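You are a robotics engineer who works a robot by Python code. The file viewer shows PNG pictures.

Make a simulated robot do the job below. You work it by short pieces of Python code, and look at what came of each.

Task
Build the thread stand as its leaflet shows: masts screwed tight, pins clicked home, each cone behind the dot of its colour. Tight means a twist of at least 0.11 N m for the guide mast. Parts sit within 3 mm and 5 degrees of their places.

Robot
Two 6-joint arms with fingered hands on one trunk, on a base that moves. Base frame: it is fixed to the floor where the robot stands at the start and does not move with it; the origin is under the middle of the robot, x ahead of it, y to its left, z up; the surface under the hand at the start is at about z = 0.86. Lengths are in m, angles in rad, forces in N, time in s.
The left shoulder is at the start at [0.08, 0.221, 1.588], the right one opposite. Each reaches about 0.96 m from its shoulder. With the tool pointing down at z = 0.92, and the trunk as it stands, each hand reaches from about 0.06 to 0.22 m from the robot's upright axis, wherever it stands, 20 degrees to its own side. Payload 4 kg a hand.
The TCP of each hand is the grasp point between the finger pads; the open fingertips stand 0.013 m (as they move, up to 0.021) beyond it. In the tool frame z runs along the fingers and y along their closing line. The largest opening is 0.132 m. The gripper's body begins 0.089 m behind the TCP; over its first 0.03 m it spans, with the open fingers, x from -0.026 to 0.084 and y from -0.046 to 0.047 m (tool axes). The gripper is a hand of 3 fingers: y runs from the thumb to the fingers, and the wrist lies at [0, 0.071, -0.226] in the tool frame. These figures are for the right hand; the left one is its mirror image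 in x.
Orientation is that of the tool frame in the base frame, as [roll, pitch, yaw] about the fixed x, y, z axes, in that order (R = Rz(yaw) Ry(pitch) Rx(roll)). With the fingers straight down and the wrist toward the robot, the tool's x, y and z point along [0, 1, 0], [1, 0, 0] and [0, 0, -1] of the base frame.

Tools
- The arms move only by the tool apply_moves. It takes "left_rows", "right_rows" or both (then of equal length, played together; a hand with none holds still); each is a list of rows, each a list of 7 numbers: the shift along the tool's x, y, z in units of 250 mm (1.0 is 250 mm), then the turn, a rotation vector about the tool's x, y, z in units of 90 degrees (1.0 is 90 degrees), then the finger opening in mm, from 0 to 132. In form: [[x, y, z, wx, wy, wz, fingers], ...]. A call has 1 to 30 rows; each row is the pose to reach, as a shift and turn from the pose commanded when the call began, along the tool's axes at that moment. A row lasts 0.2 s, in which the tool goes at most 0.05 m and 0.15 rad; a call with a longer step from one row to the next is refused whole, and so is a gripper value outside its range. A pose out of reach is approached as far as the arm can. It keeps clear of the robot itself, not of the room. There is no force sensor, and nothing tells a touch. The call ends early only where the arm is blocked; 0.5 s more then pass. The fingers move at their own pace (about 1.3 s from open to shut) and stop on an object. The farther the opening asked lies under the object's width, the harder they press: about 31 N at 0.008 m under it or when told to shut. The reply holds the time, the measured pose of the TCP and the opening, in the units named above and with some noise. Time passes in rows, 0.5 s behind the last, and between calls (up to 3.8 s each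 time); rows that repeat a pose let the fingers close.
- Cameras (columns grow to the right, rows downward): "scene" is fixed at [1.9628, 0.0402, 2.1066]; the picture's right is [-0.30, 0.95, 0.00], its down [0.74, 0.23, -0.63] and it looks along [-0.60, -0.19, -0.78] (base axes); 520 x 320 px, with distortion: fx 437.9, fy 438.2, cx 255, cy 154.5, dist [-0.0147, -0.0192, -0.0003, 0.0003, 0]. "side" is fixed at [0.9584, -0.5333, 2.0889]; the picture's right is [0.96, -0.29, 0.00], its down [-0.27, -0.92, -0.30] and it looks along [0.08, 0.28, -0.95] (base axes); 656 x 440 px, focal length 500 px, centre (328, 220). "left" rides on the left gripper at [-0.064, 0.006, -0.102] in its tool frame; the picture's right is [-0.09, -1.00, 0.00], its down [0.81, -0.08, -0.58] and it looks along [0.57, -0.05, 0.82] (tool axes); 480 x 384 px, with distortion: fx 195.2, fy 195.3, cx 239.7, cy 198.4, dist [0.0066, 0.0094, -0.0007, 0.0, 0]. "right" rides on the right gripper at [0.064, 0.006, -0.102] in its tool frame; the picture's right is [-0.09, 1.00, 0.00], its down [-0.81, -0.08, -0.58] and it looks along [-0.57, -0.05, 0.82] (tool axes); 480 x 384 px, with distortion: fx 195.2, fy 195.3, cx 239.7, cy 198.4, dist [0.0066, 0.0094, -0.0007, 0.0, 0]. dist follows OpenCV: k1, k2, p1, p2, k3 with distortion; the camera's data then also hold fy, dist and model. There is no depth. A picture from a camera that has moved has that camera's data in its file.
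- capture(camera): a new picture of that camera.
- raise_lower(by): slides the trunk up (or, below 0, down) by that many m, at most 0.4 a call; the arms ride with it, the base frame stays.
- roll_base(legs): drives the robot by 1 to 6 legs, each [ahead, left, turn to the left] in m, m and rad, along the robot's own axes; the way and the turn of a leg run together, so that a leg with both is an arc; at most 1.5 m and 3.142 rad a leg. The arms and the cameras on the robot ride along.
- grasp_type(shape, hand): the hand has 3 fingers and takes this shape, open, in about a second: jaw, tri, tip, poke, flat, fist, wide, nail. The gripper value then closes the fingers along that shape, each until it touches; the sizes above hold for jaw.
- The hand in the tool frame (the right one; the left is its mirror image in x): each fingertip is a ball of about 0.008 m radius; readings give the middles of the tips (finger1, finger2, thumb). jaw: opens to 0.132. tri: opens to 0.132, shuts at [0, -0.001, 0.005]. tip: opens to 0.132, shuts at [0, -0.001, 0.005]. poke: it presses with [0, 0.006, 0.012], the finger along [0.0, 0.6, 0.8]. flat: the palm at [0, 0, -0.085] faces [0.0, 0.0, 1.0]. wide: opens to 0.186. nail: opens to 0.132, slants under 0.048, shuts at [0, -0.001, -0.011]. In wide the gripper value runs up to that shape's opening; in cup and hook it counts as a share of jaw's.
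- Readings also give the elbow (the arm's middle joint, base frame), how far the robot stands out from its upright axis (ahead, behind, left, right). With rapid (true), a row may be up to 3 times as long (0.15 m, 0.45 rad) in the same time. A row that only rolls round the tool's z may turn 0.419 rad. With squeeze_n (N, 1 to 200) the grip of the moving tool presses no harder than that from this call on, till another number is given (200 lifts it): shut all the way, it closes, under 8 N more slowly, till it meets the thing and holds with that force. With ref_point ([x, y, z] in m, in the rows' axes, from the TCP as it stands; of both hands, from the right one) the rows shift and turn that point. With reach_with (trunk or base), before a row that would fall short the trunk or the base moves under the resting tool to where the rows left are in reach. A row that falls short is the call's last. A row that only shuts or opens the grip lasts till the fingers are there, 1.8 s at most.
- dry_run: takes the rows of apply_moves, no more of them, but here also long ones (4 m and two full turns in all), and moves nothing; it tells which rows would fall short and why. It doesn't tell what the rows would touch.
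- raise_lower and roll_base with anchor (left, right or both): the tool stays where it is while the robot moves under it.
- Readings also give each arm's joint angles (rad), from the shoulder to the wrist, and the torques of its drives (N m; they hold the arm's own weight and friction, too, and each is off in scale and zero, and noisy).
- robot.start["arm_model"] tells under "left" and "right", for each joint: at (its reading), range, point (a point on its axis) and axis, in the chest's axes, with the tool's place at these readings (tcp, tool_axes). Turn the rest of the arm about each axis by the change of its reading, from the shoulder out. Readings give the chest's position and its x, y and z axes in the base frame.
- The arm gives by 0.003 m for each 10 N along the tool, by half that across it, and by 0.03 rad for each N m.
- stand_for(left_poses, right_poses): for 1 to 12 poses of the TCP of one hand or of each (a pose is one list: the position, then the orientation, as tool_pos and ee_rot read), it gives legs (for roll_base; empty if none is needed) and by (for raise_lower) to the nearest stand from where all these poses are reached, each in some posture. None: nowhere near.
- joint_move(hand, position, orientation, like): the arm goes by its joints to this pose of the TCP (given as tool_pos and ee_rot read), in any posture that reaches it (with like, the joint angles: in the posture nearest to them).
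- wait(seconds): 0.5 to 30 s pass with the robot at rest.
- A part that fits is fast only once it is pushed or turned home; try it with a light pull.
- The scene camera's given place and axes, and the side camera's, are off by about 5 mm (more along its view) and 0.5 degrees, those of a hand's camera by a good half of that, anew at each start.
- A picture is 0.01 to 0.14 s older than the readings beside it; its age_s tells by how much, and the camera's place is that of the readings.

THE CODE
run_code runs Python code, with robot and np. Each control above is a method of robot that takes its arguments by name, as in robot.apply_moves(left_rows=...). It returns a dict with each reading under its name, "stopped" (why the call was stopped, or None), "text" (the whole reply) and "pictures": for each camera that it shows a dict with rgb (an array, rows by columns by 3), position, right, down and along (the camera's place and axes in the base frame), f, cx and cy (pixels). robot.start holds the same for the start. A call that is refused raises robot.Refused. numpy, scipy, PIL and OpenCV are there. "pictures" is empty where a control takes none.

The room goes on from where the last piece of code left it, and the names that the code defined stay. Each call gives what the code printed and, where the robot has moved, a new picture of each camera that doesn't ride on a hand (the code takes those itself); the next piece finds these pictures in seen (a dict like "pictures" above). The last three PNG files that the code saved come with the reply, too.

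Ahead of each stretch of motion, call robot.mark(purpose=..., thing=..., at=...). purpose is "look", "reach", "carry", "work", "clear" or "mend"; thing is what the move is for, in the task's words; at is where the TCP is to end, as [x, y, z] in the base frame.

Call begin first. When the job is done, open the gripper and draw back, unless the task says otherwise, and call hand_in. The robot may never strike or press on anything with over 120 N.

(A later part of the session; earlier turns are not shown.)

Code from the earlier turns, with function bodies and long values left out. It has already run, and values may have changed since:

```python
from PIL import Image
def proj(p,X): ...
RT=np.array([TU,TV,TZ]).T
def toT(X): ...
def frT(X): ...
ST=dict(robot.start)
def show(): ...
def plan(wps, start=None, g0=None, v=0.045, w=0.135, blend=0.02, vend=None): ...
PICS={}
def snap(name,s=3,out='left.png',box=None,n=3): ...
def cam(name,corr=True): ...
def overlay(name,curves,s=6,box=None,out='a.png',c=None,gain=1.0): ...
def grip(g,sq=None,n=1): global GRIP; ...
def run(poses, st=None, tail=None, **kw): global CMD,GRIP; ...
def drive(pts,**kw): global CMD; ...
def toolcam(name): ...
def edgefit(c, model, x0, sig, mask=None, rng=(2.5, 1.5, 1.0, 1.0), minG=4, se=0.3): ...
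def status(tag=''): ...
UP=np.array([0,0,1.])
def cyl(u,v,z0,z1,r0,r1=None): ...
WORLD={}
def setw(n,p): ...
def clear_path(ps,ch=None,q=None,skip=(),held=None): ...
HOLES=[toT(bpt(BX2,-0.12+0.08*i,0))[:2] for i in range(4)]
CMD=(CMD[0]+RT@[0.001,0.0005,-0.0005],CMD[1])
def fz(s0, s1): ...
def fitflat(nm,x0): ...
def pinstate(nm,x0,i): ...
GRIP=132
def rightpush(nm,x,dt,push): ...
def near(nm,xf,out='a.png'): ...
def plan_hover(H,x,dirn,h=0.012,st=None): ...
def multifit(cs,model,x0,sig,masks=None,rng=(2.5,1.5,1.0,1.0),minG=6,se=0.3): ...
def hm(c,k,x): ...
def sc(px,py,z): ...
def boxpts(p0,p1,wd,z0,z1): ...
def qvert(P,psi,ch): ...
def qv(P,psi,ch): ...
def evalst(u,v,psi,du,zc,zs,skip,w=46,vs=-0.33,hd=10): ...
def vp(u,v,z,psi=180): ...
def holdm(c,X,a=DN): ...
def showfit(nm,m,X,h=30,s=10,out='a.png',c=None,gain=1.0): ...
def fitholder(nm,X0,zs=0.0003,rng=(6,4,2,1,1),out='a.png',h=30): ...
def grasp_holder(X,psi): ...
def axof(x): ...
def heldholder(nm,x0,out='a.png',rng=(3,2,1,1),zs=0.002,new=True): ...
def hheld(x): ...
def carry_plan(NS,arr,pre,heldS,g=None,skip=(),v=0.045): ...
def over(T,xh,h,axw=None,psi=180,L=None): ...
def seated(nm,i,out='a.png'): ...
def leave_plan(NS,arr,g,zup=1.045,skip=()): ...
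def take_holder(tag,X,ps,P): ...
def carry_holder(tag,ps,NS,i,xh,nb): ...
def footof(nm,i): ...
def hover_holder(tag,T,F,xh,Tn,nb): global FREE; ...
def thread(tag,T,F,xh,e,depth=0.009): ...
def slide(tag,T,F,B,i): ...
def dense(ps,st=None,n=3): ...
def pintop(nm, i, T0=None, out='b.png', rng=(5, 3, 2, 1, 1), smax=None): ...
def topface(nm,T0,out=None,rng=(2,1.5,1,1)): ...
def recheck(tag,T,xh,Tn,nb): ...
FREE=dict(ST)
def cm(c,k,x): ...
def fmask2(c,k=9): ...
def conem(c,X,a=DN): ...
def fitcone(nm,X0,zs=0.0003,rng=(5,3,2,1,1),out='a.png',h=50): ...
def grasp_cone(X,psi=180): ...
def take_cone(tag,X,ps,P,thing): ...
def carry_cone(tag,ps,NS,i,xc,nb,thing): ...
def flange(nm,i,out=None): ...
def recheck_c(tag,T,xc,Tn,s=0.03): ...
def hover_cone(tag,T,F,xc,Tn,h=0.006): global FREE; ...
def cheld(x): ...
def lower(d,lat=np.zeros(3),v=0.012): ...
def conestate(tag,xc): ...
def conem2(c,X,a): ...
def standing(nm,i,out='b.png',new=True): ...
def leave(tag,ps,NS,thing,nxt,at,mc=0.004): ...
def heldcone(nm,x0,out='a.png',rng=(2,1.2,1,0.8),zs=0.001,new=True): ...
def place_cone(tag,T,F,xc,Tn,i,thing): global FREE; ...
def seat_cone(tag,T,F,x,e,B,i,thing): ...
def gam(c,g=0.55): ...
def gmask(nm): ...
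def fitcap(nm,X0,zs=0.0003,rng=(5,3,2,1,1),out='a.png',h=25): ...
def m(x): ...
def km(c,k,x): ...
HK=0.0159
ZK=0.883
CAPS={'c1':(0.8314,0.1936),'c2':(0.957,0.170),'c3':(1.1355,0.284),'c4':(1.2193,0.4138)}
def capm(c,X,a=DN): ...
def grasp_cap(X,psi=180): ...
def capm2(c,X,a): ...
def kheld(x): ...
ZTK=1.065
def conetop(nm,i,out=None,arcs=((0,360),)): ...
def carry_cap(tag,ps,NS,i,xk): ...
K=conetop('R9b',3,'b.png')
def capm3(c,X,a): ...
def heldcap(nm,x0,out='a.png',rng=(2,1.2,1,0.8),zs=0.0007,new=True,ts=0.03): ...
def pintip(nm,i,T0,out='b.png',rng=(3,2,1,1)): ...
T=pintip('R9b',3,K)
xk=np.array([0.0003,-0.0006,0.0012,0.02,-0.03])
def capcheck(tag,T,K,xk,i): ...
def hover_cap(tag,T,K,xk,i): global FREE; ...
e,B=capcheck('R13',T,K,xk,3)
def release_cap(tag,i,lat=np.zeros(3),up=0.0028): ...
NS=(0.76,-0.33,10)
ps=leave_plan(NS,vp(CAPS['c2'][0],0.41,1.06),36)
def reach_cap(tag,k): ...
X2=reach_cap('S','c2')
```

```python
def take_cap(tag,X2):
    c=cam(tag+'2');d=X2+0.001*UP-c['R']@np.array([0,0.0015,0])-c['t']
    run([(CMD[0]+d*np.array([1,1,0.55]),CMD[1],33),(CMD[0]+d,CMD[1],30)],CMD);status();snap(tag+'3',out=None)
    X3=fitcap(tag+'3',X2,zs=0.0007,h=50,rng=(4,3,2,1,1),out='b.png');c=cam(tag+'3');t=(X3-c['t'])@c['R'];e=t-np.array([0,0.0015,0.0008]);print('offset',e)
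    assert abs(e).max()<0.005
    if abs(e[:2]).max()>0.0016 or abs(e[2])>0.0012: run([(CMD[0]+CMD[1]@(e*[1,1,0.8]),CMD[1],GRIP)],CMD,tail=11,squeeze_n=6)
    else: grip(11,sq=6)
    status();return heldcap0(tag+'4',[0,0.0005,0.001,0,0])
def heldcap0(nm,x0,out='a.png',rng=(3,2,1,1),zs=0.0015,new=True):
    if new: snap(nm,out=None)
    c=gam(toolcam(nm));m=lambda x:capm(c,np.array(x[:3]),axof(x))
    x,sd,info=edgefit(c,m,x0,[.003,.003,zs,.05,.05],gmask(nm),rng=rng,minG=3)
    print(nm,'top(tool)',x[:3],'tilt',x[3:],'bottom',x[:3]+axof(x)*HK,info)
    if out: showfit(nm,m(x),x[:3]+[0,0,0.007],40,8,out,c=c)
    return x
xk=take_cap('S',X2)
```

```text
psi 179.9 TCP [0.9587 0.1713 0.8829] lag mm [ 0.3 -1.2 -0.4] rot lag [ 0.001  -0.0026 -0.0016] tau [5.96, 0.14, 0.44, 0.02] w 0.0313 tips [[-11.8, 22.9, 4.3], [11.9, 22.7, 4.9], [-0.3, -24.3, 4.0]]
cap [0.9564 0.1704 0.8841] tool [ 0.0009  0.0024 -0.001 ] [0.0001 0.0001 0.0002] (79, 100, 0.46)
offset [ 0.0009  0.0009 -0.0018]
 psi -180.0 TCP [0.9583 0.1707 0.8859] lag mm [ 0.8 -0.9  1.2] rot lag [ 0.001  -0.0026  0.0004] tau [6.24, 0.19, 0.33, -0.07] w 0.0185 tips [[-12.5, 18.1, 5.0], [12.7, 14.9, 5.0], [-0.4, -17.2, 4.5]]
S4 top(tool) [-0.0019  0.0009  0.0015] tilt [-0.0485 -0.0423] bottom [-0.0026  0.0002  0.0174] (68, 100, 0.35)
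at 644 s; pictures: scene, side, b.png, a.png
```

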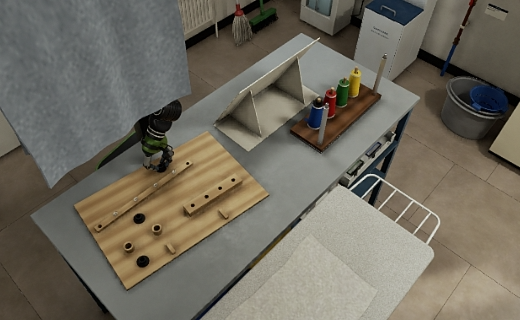

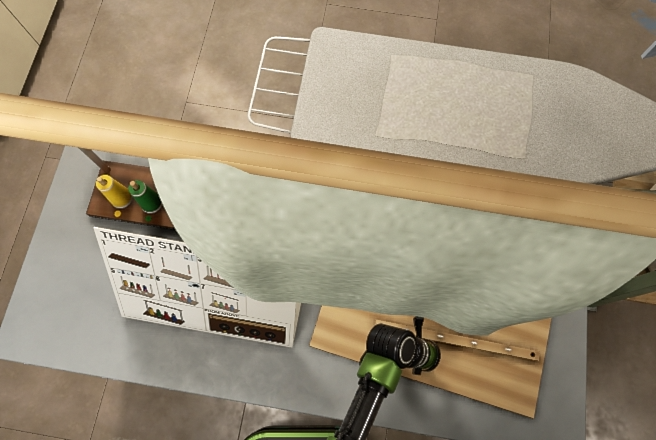

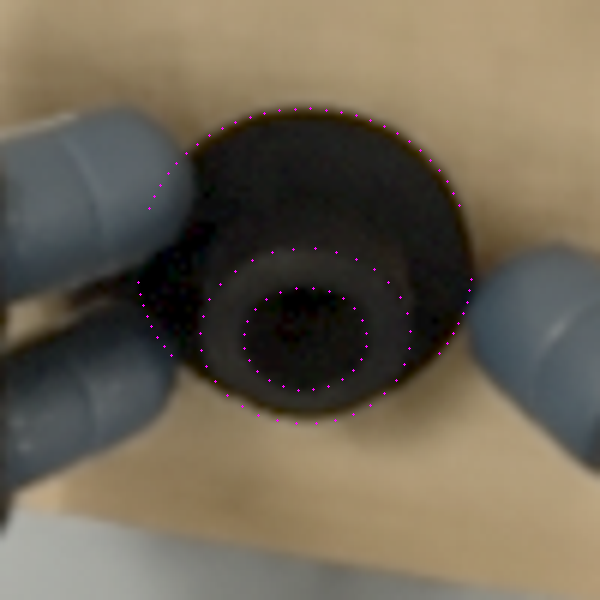

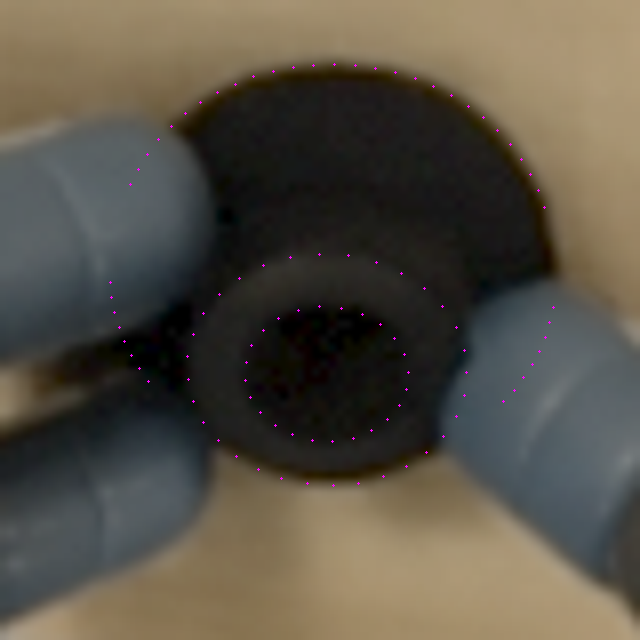

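```python
def lift_cap(tag,xk,k,i,NS):
    WORLD.pop(k,None)
    robot.mark(purpose="carry",thing="cap",at=list(map(float,frT([*HOLES[i][:2],1.007]))))
    run([(CMD[0]+0.005*UP,CMD[1],GRIP),(CMD[0]+0.015*UP,CMD[1],GRIP)],CMD);status()
    x=heldcap0(tag+'5',xk,out='b.png',rng=(2,1.5,1,1),zs=0.001)
    assert abs(x[:3]-xk[:3]).max()<0.0013 and abs(x[3:]).max()<0.1
    ps=carry_plan(NS,vp(HOLES[i][0],0.408,ZTK),[(CMD[0]+0.04*UP,CMD[1],GRIP)],kheld(x),v=0.04)
    info=clear_path(dense(ps),held=kheld(x))[0];print(info);assert info['clear'][0]>0.012
    return x,ps
def carry_cap(tag,ps,NS,i,xk):
    run(ps,CMD);x=heldcap0(tag+'6',xk,out=None,rng=(2,1.5,1,1),zs=0.0005);status()
    assert abs(x[:3]-xk[:3]).max()<0.002 and abs(x[3:]).max()<0.12
    drive([NS]);show();x=heldcap(tag+'7',xk,zs=0.0001,ts=0.02)
    K=conetop(tag+'7',i,None);T=pintip(tag+'7',i,K,'c.png');print('pin off cone centre',(T-K)@RT);return x,K,T
NS=(0.15,-0.33,10)
xk,ps=lift_cap('S',xk,'c2',2,NS)
xk7,K,T=carry_cap('S',ps,NS,2,xk)
```

```text
psi -180.0 TCP [0.9581 0.1718 0.899 ] lag mm [ 0.6  0.2 -0.7] rot lag [ 0.001  -0.0026  0.0004] tau [6.57, 0.2, 0.28, -0.05] w 0.0175 tips [[-12.3, 18.5, 5.6], [12.0, 16.4, 5.0], [-0.4, -17.2, 4.5]]
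S5 top(tool) [-0.0022  0.0012  0.0022] tilt [-0.0271 -0.024 ] bottom [-0.0026  0.0008  0.0181] (55, 100, 0.34)
{'n': 9, 'err': 0.0, 'margin': 0.34, 'q4': 1.45, 'clear': (0.0325, 'bar'), 'at': 0} (0.03, 'q3', np.float64(1.0)) hov [0.9586 0.4045 1.065 ]
{'n': 27, 'err': 0.0, 'margin': 0.34, 'q4': 1.45, 'clear': (0.0266, 'bar'), 'at': 0}
S6 top(tool) [-0.0019  0.0014  0.0019] tilt [-0.0725 -0.0479] bottom [-0.003   0.0006  0.0178] (57, 100, 0.36)
 psi 179.9 TCP [0.959  0.4015 1.0666] lag mm [ 0.4 -3.   1.6] rot lag [-0.     -0.0026  0.0013] tau [6.61, 0.23, 0.37, -0.04] w 0.0183 tips [[-12.2, 19.0, 4.8], [12.0, 16.4, 5.0], [-0.4, -17.2, 4.5]]
t 652.5 TCP(T) [0.3488 0.408  1.0674] psi -179.7 z(T) [ 0.0066 -0.001  -1.    ] grip 0.0183 stand [ 0.157 -0.33  10.003] chest z 1.5703
  q [1.237, 0.374, 0.0, 1.477, 0.698, -1.679, 1.871] tau [1.64, 17.48, -0.28, 6.44, 0.13, 0.56, 0.02]
S7 top(tool) [-0.0019  0.0009  0.0021] tilt [-0.0434 -0.0401] bottom [-0.0026  0.0003  0.018 ] sd [0.0001 0.0058 0.0066] (69, 110, 0.32)
cone 3 top [0.3458 0.4352 0.9902] (45, 45, 0.43)
pin 3 top [0.3443 0.4378 1.017 ] (36, 36, 0.41)
pin off cone centre [-0.0015  0.0025  0.0268]
at 653 s; pictures: scene, side, b.png, a.png, c.png
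```

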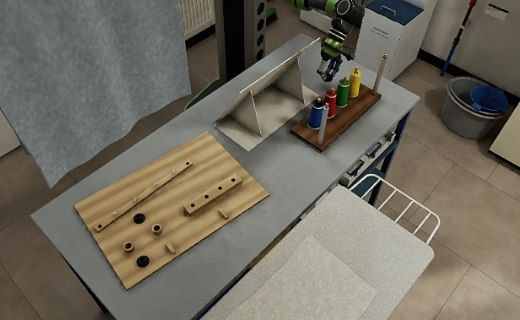

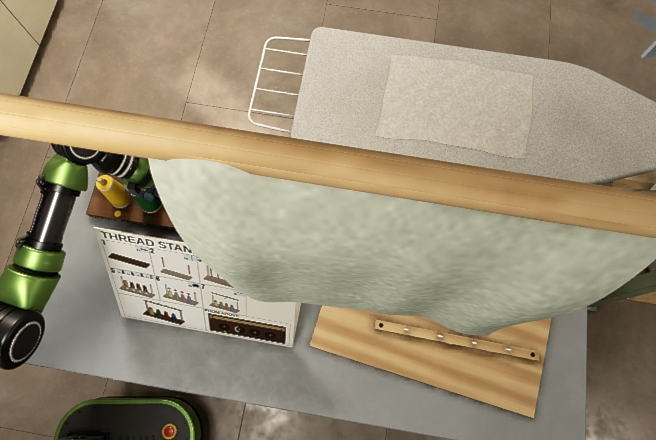

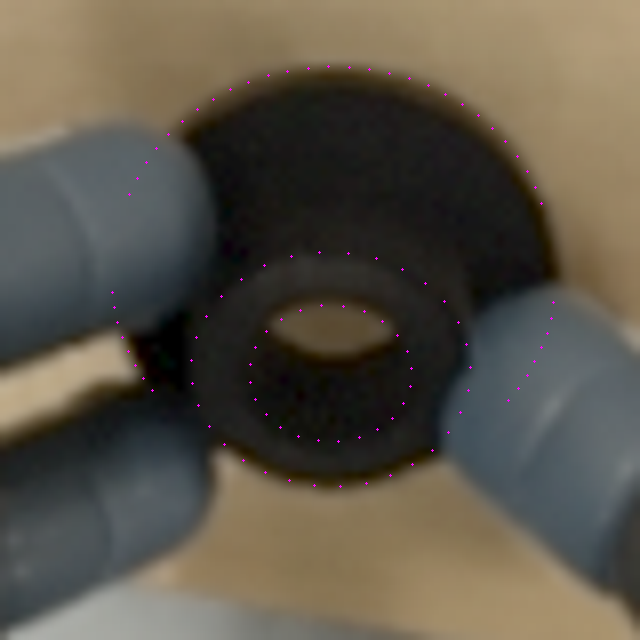

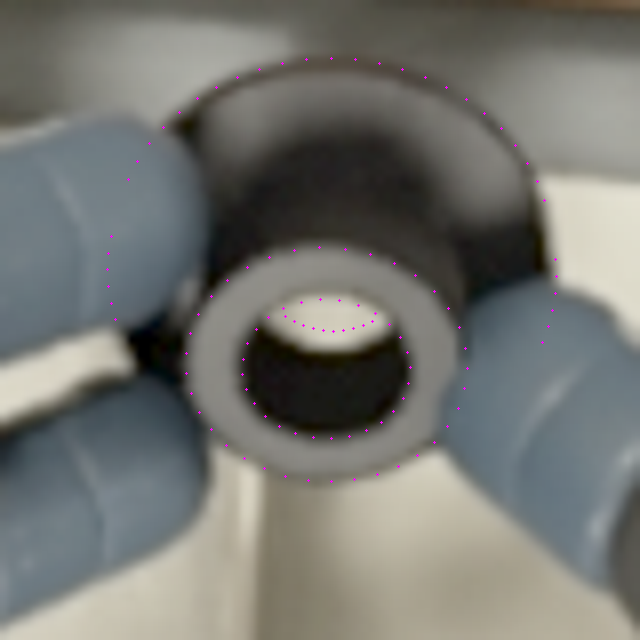

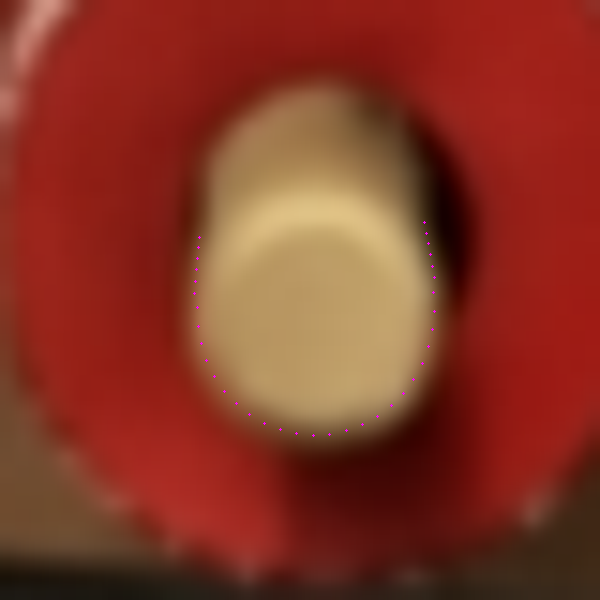

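```python
xk=np.array([-0.002,0.001,0.002,-0.005,-0.035])
e,B=hover_cap('S8',T,K,xk,2)
```

```text
psi -179.8 TCP [0.3475 0.436  1.0382] lag mm [ 2.   0.2 -0.7] rot lag [-0.      0.0016  0.0033] tau [6.73, 0.22, 0.46, -0.13] w 0.0183 tips [[-12.2, 19.0, 4.8], [12.0, 16.4, 5.0], [-0.4, -17.2, 4.5]]
cone 3 top [0.346  0.437  0.9902] (18, 18, 0.19)
bottom [0.3456 0.4369 1.02  ] shift [0.0002 0.0017 0.    ] err [-0.0011  0.0021 -0.003 ] Fz -0.0
at 654 s; pictures: scene, side, a.png
```

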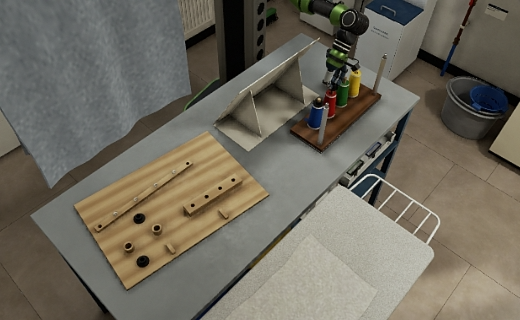

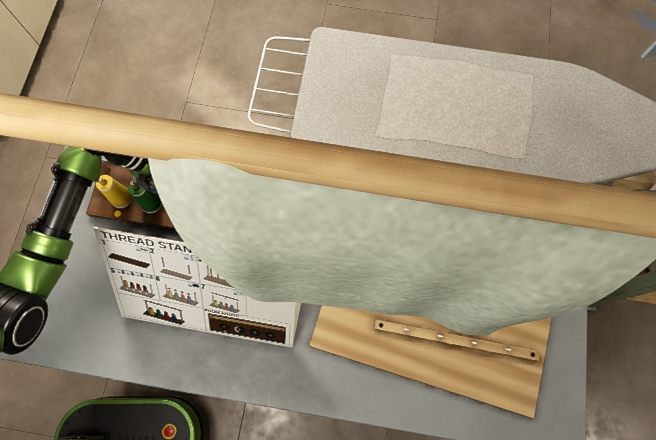

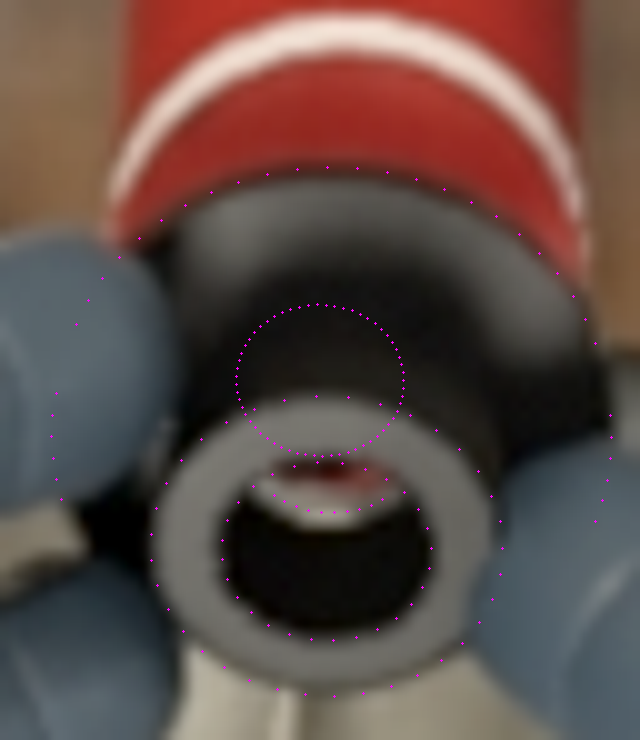

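```python
Kn=conetop('S7',2,None,arcs=((-75,75),))
K2=conetop('S8',2,None,arcs=((-75,75),));e=T+(K2-Kn)*0.8-B;print('shift',(K2-Kn)@RT,'err',e@RT)
run([(CMD[0]+e*np.array([1,1,0])-0.0005*UP,CMD[1],GRIP)],CMD);status()
e,B=capcheck('S9',T,Kn,xk,2)
```

```text
cone 3 top [0.3455 0.437  0.9902] (18, 18, 0.26)
cone 3 top [0.346  0.437  0.9902] (18, 18, 0.19)
shift [ 0.0005 -0.      0.    ] err [-0.0008  0.0008 -0.003 ]
 psi -179.8 TCP [0.346  0.4362 1.038 ] lag mm [ 1.4 -0.4 -0.4] rot lag [-0.      0.0016  0.0033] tau [7.05, 0.2, 0.44, -0.09] w 0.0183 tips [[-12.2, 19.0, 4.8], [12.0, 16.4, 5.0], [-0.4, -17.2, 4.5]]
cone 3 top [0.346  0.4372 0.9902] (18, 18, 0.14)
bottom [0.3445 0.4381 1.0189] shift [0.0004 0.0002 0.    ] err [ 0.0001 -0.0002 -0.0019] Fz -0.2
at 655 s; pictures: scene, side, a.png
```

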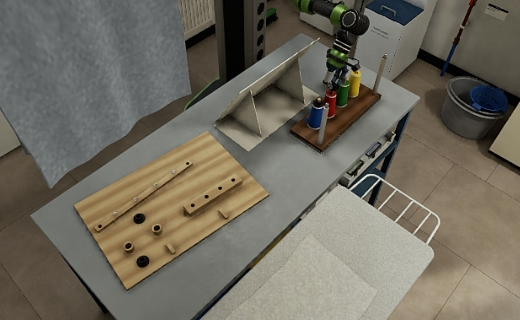

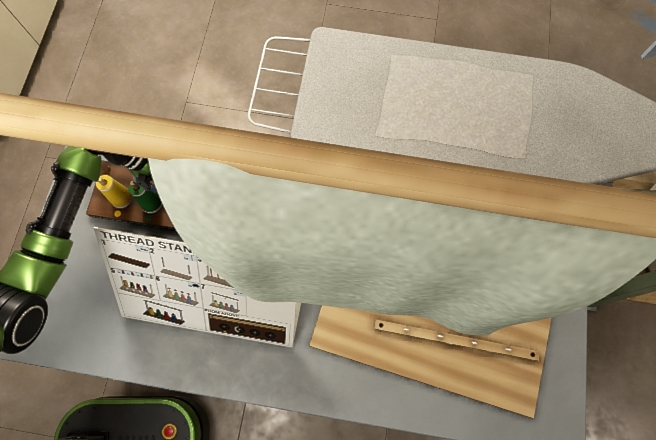

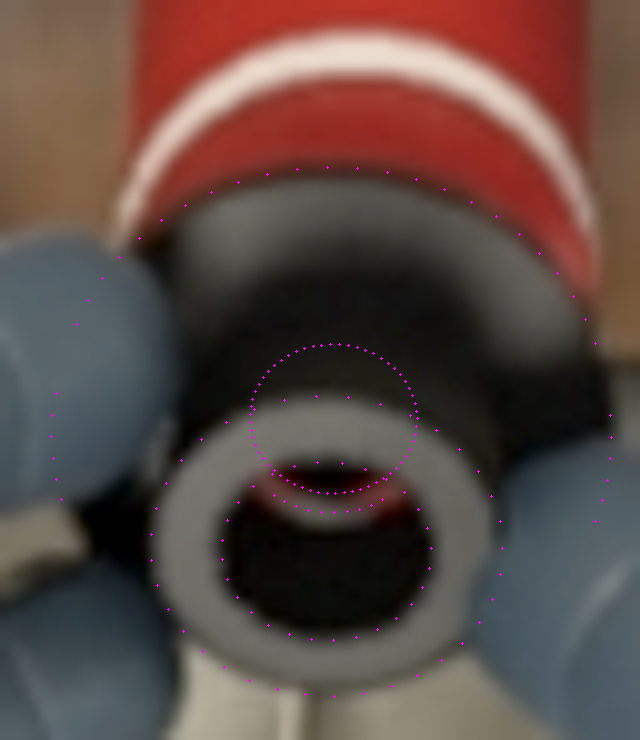

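```python
def seat_cap(tag,T,Kn,xk,i,B):
    lower(B[2]-1.0105,np.zeros(3),0.0045)
    snap(tag+'a',out=None);c=cam(tag+'a');B=c['t']+c['R']@(xk[:3]+axof(xk)*HK);f=fz(FREE,ST)
    x=heldcap(tag+'a',xk,new=False,zs=0.0003,ts=0.02,out='c.png');K2=conetop(tag+'a',i,None,arcs=((-75,75),));print('bottom',toT(B),'Fz %.1f'%f)
    assert f<3 and abs(x[:3]-xk[:3]).max()<0.0012 and abs(x[3:]-xk[3:]).max()<0.08
    lat=(K2-B)*np.array([1,1,0]);print('to cone centre',lat@RT)
    lower(B[2]-0.9888,lat,0.008);return capcheck(tag+'b',T,Kn,xk,i)
e,B=seat_cap('S10',T,Kn,xk,2,B)
```

```text
psi -179.8 TCP [0.3455 0.4367 1.028 ] lag mm [ 0.9  0.1 -1.9] rot lag [-0.      0.0016  0.0033] tau [7.15, 0.14, 0.34, -0.06] w 0.0183 tips [[-12.2, 19.0, 4.8], [12.0, 16.4, 5.0], [-0.4, -17.2, 4.5]]
S10a top(tool) [-0.0015  0.0009  0.0027] tilt [ 0.0259 -0.0674] bottom [-0.0011 -0.0002  0.0185] sd [0.0002 0.0058 0.0079] (67, 110, 0.3)
cone 3 top [0.3466 0.4356 0.9902] (16, 18, 0.12)
bottom [0.345  0.4385 1.0098] Fz -0.2
to cone centre [ 0.0016 -0.0029  0.    ]
 psi -179.8 TCP [0.3475 0.4331 1.009 ] lag mm [ 1.4 -0.6  0.1] rot lag [0.002  0.0016 0.0033] tau [5.63, 0.07, 0.42, -0.09] w 0.0184 tips [[-12.2, 19.0, 4.8], [12.0, 16.4, 5.0], [-0.4, -17.2, 4.5]]
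cone 3 top [0.3457 0.435  0.9902] (14, 18, 0.24)
bottom [0.3453 0.435  0.9902] shift [ 0.0001 -0.002   0.    ] err [-0.0008  0.0014  0.0268] Fz 2.5
at 657 s; pictures: scene, side, c.png, a.png
```

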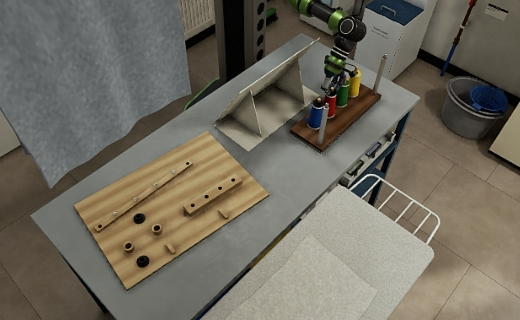

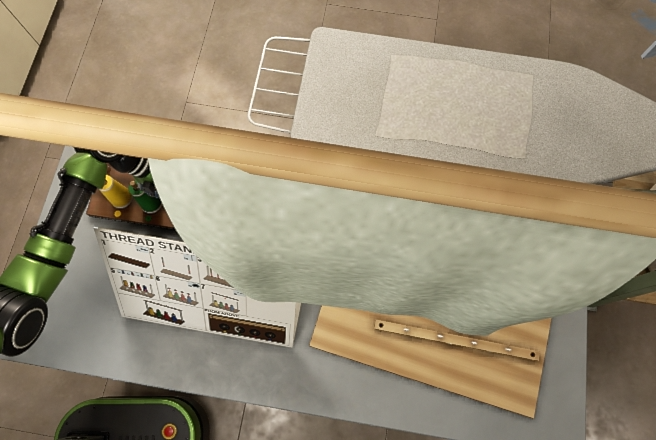

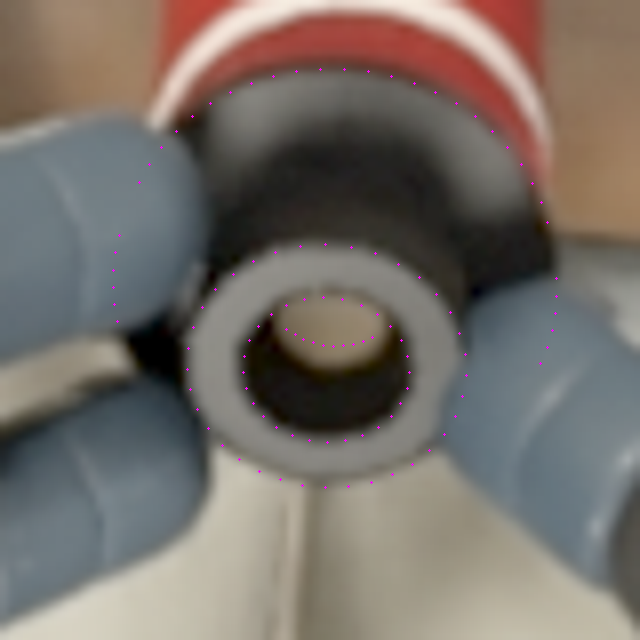

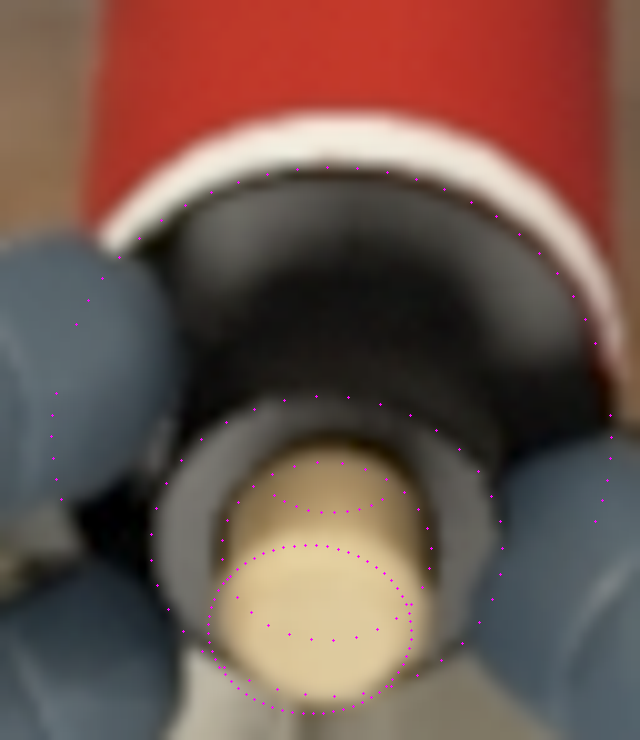

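```python
release_cap('S11',2,up=0.0022)
NS=(0.93,-0.33,10)
ps=leave_plan(NS,vp(CAPS['c3'][0],0.41,1.06),36)
leave('T',ps,NS,"cap","cap",frT([*CAPS['c3'],0.884]),mc=0.003)
X2=reach_cap('T','c3')
Image.fromarray(PICS['T0']['rgb']).crop((100,40,380,240)).resize((1120,800),Image.BICUBIC).save('c.png')
```

```text
psi -179.8 TCP [0.3482 0.4337 1.0096] lag mm [ 2.  -0.1 -1.5] rot lag [-0.      0.0016  0.0033] tau [6.64, 0.16, 0.39, -0.08] w 0.036 tips [[-11.5, 26.3, 4.9], [11.8, 25.7, 4.9], [0.3, -26.8, 4.5]]
cone 3 top [0.3469 0.4372 0.9902] (17, 18, 0.12)
{'n': 3, 'err': 0.0, 'margin': 0.36, 'q4': 1.26, 'clear': (0.0129, 'q3'), 'at': 0} (0.0315, 'q4', np.float64(0.12)) hov [0.3625 0.4103 1.06  ]
t 664.6 TCP(T) [1.1373 0.4038 1.0576] psi 179.7 z(T) [-0.0006 -0.001  -1.    ] grip 0.0359 stand [ 0.922 -0.334  9.487] chest z 1.5696
  q [1.211, 0.382, 0.0, 1.442, 0.686, -1.649, 1.876] tau [1.86, 17.55, -0.59, 6.44, 0.16, 0.56, -0.02]
cap [1.1361 0.2826 0.8826] tool [0.1205 0.0004 0.1754] [0.0001 0.0002 0.0003] (91, 100, 0.45)
{'n': 18, 'err': 0.0, 'margin': 0.37, 'q4': 1.42, 'clear': (0.0283, 'bar'), 'at': 17}
 psi 179.7 TCP [1.14   0.2808 0.9054] lag mm [ 1.8 -1.8  1.6] rot lag [-0.003   0.0036 -0.0046] tau [5.94, 0.33, 0.42, -0.11] w 0.0359 tips [[-11.5, 26.3, 4.9], [11.8, 25.7, 4.9], [0.3, -26.8, 4.5]]
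cap [1.1366 0.2831 0.8835] tool [-0.0019  0.0029  0.0219] [0.0001 0.0001 0.0002] (84, 100, 0.35)
at 666 s; pictures: scene, side, b.png, c.png
```

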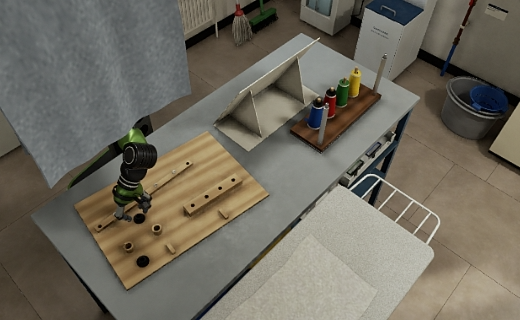

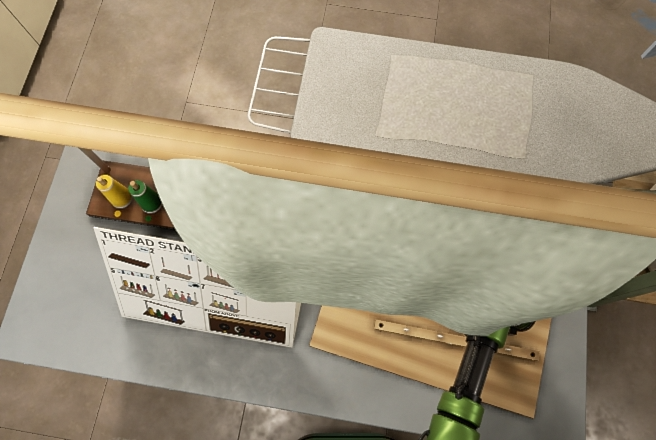

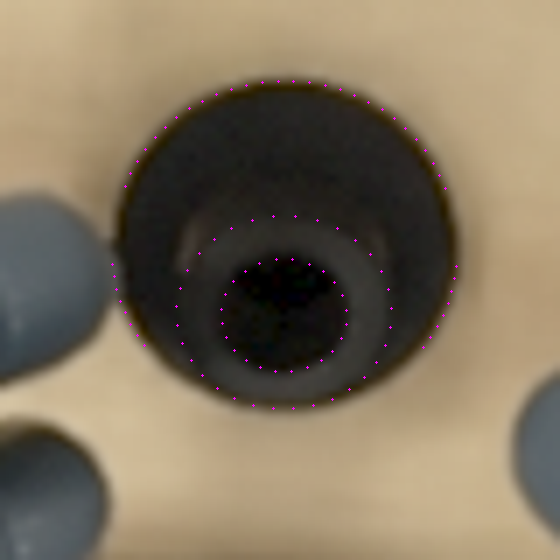

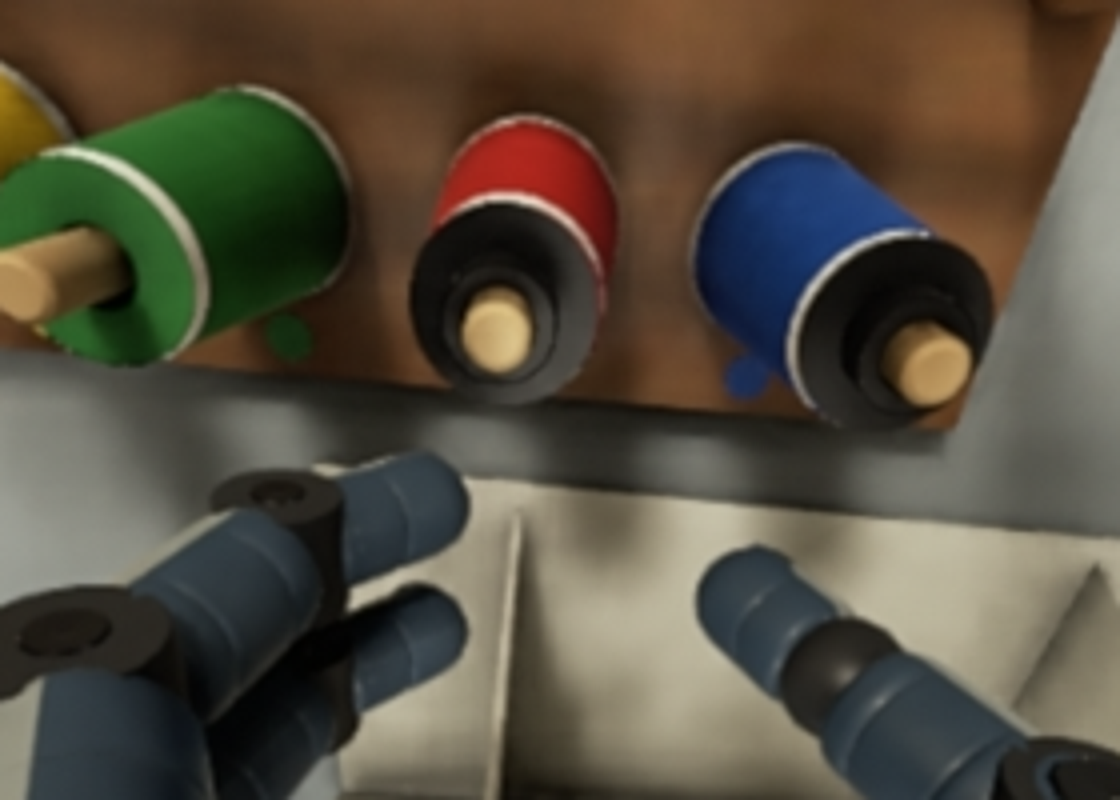

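```python
xk=take_cap('T',X2+0.001*UP)
```

```text
psi 179.7 TCP [1.1392 0.2849 0.884 ] lag mm [2.4 0.5 0.1] rot lag [-0.001   0.0036 -0.0046] tau [6.77, 0.16, 0.26, 0.02] w 0.0298 tips [[-12.0, 22.2, 5.4], [11.7, 22.8, 4.3], [0.8, -23.9, 4.2]]
cap [1.1362 0.2837 0.8834] tool [0.0006 0.002  0.0003] [0.     0.0001 0.0002] (80, 100, 0.32)
offset [ 0.0006  0.0005 -0.0005]
 psi 179.8 TCP [1.1377 0.2847 0.8858] lag mm [1.  0.2 1.9] rot lag [-0.002   0.0036 -0.0036] tau [5.83, 0.01, 0.3, -0.03] w 0.0199 tips [[-11.8, 16.8, 4.5], [11.7, 17.0, 5.2], [0.1, -17.6, 4.1]]
T4 top(tool) [ 0.0004 -0.0001  0.0011] tilt [-0.0172 -0.0407] bottom [ 0.0001 -0.0008  0.017 ] (64, 100, 0.4)
at 669 s; pictures: scene, side, b.png, a.png
```

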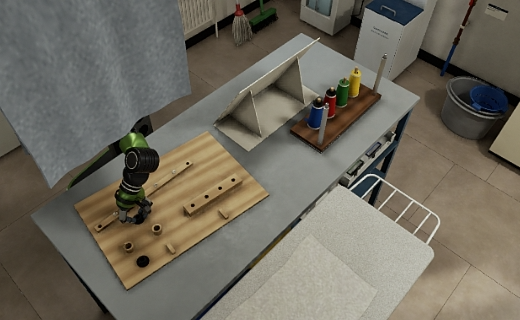

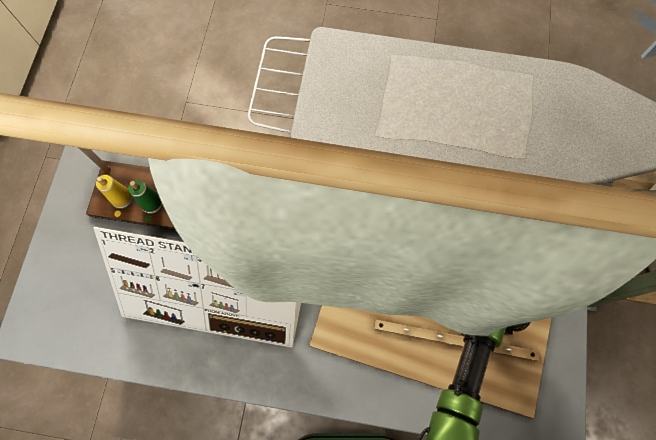

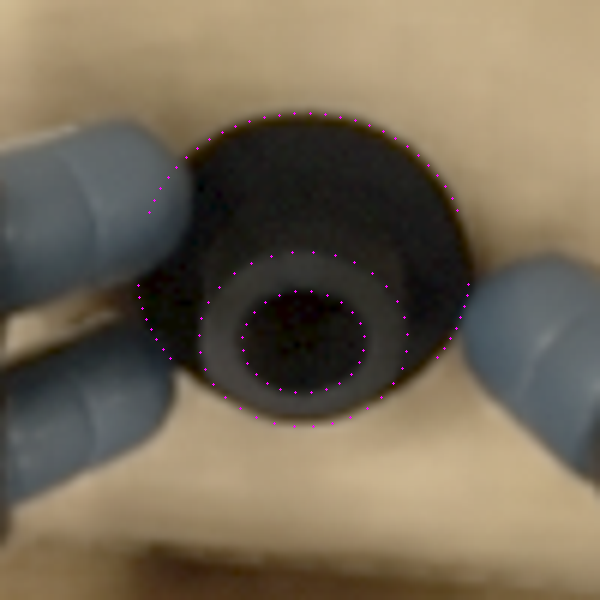

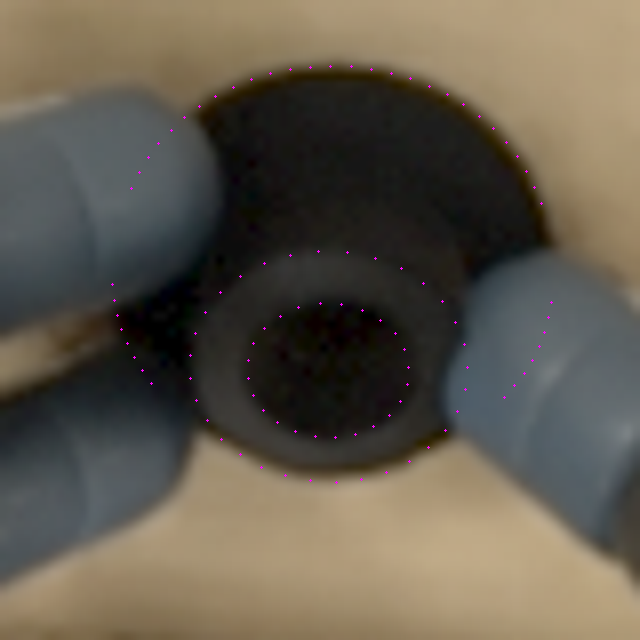

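```python
NS=(0.065,-0.33,10)
xk,ps=lift_cap('T',xk,'c3',1,NS)
xk7,K,T=carry_cap('T',ps,NS,1,xk)
Kn=conetop('T7',1,None,arcs=((-75,75),))
```

```text
psi 179.8 TCP [1.1379 0.2845 0.9   ] lag mm [1.1 0.1 1.1] rot lag [-0.002   0.0036 -0.0036] tau [6.85, 0.09, 0.3, -0.05] w 0.0202 tips [[-11.8, 16.8, 4.5], [11.7, 17.0, 5.2], [-0.1, -18.5, 3.2]]
T5 top(tool) [0.0004 0.0002 0.0008] tilt [-0.0409 -0.0446] bottom [-0.0002 -0.0005  0.0167] (59, 100, 0.34)
{'n': 7, 'err': 0.0, 'margin': 0.34, 'q4': 1.46, 'clear': (0.0347, 'bar'), 'at': 0} (0.0316, 'q2', np.float64(1.0)) hov [1.1295 0.4022 1.065 ]
{'n': 21, 'err': 0.0, 'margin': 0.34, 'q4': 1.42, 'clear': (0.0295, 'bar'), 'at': 0}
T6 top(tool) [0.0001 0.0009 0.0011] tilt [ 0.0111 -0.058 ] bottom [ 0.0003 -0.0001  0.017 ] (57, 100, 0.38)
 psi 179.8 TCP [1.1321 0.4029 1.0655] lag mm [2.5 0.8 0.5] rot lag [-0.004   0.0036  0.0053] tau [6.52, 0.13, 0.51, -0.16] w 0.0192 tips [[-12.5, 16.0, 5.1], [11.5, 17.9, 4.9], [-0.1, -18.2, 3.7]]
t 677.3 TCP(T) [0.2728 0.4097 1.0647] psi -179.5 z(T) [-0.0046 -0.003  -1.    ] grip 0.0192 stand [ 0.079 -0.33  10.347] chest z 1.571
  q [1.223, 0.38, 0.0, 1.466, 0.689, -1.672, 1.88] tau [1.55, 17.58, -0.13, 6.41, 0.13, 0.56, 0.04]
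T7 top(tool) [-0.0002  0.0003  0.0008] tilt [ 0.0203 -0.0416] bottom [ 0.0002 -0.0003  0.0167] sd [0.0001 0.0056 0.0082] (69, 110, 0.28)
cone 2 top [0.2637 0.4344 0.9902] (42, 45, 0.28)
pin 2 top [0.2634 0.4369 1.017 ] (36, 36, 0.3)
pin off cone centre [-0.0003  0.0025  0.0268]
cone 2 top [0.2646 0.4349 0.9902] (16, 18, 0.48)
at 677 s; pictures: scene, side, b.png, a.png, c.png
```

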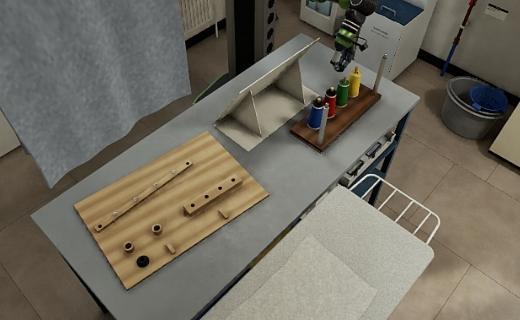

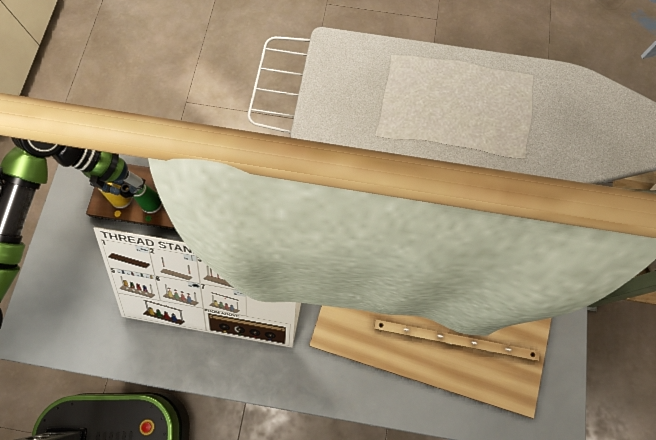

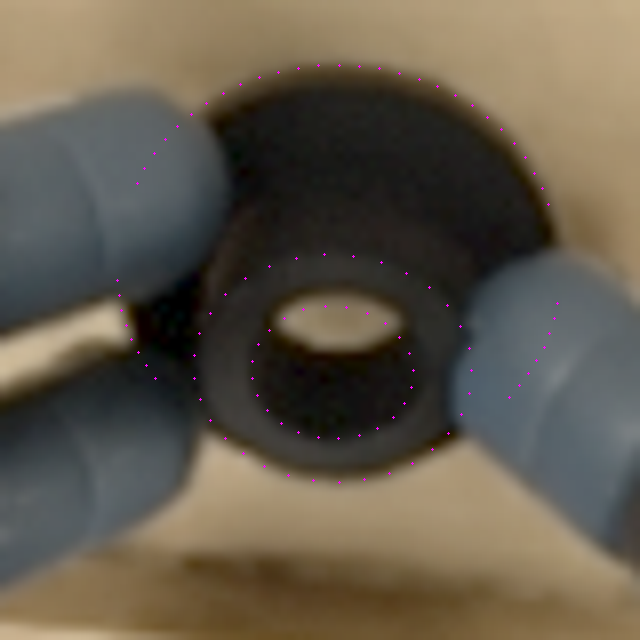

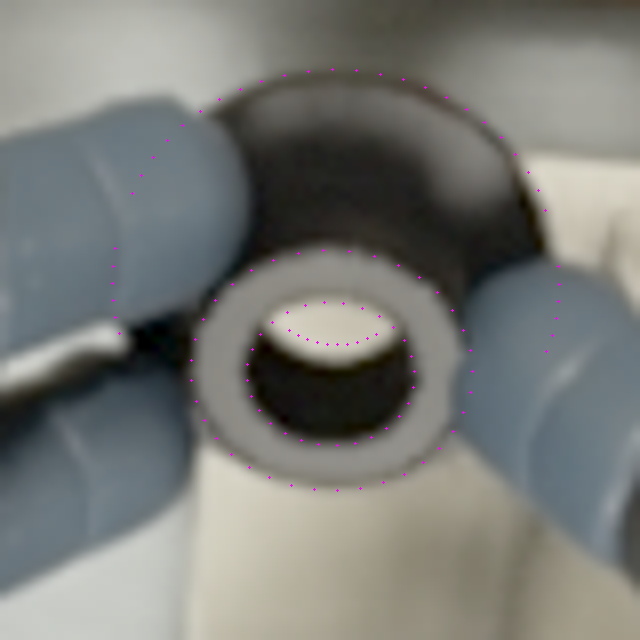

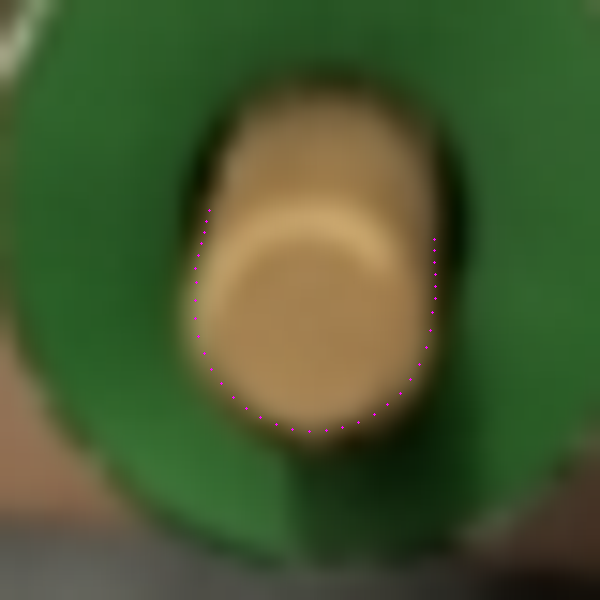

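```python
xk=np.array([-0.0002,0.0003,0.0008,0.045,-0.04])
e,B=hover_cap('T8',T,Kn,xk,1)
```

```text
psi 179.9 TCP [0.2652 0.4369 1.0383] lag mm [1.5 0.2 0.6] rot lag [ 0.0031 -0.0044 -0.0029] tau [7.17, 0.2, 0.3, -0.07] w 0.0192 tips [[-12.5, 16.0, 5.1], [11.5, 17.9, 4.9], [-0.1, -18.2, 3.7]]
cone 2 top [0.265  0.4349 0.9902] (12, 18, 0.47)
bottom [0.2645 0.4364 1.0216] shift [ 0.0004 -0.0001  0.    ] err [-0.0008  0.0004 -0.0046] Fz -0.0
at 679 s; pictures: scene, side, a.png
```

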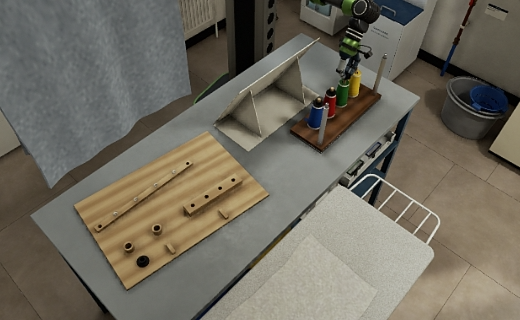

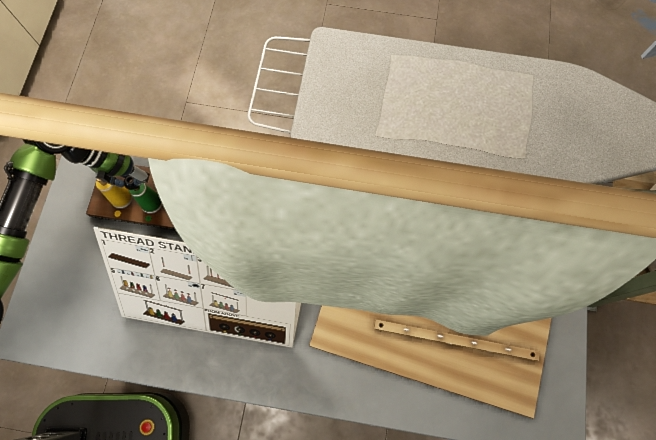

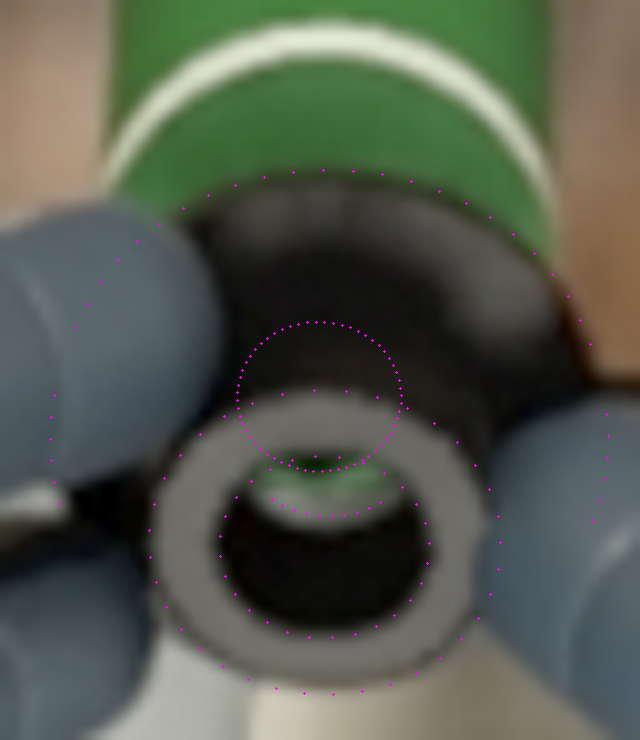

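```python
def seat_cap(tag,T,Kn,xk,i,B,e,vb=0.0005):
    lower(B[2]-1.0105,e*np.array([.8,.8,0]),0.004)
    snap(tag+'a',out=None);c=cam(tag+'a');B=c['t']+c['R']@(xk[:3]+axof(xk)*HK);f=fz(FREE,ST)
    x=heldcap(tag+'a',xk,new=False,zs=0.0003,ts=0.02,out='c.png');K2=conetop(tag+'a',i,None,arcs=((-75,75),));print('bottom',toT(B),'Fz %.1f'%f)
    assert f<3 and abs(x[:3]-xk[:3]).max()<0.0012 and abs(x[3:]-xk[3:]).max()<0.08
    lat=(K2-B)*np.array([1,1,0])+RT@np.array([0,vb,0]);print('to cone centre',lat@RT)
    lower(B[2]-0.9888,lat,0.008);return capcheck(tag+'b',T,Kn,xk,i)
e,B=seat_cap('T9',T,Kn,xk,1,B,e)
```

```text
psi 179.9 TCP [0.2649 0.436  1.0273] lag mm [ 1.7 -1.   0.7] rot lag [ 0.0031 -0.0044 -0.0029] tau [6.75, 0.19, 0.48, -0.09] w 0.0192 tips [[-12.5, 16.0, 5.1], [11.5, 17.9, 4.9], [-0.1, -18.2, 3.7]]
T9a top(tool) [-0.0001  0.0004  0.0008] tilt [ 0.0189 -0.0418] bottom [ 0.0002 -0.0003  0.0167] sd [0.0002 0.0058 0.0096] (68, 110, 0.28)
cone 2 top [0.2647 0.4341 0.9902] (12, 18, 0.51)
bottom [0.2644 0.4354 1.0102] Fz 0.6
to cone centre [ 0.0002 -0.0009  0.    ]
 psi 179.8 TCP [0.2653 0.4354 1.0092] lag mm [ 1.9 -0.7  4. ] rot lag [ 0.0081 -0.0044 -0.0039] tau [4.86, -0.03, 0.23, -0.02] w 0.0192 tips [[-12.5, 16.0, 5.1], [11.5, 17.9, 4.9], [0.3, -17.6, 3.2]]
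cone 2 top [0.2644 0.4345 0.9902] (12, 18, 0.17)
bottom [0.2648 0.4355 0.9919] shift [-0.0002 -0.0004  0.    ] err [-0.0015  0.0011  0.0251] Fz 5.2
at 681 s; pictures: scene, side, c.png, a.png
```

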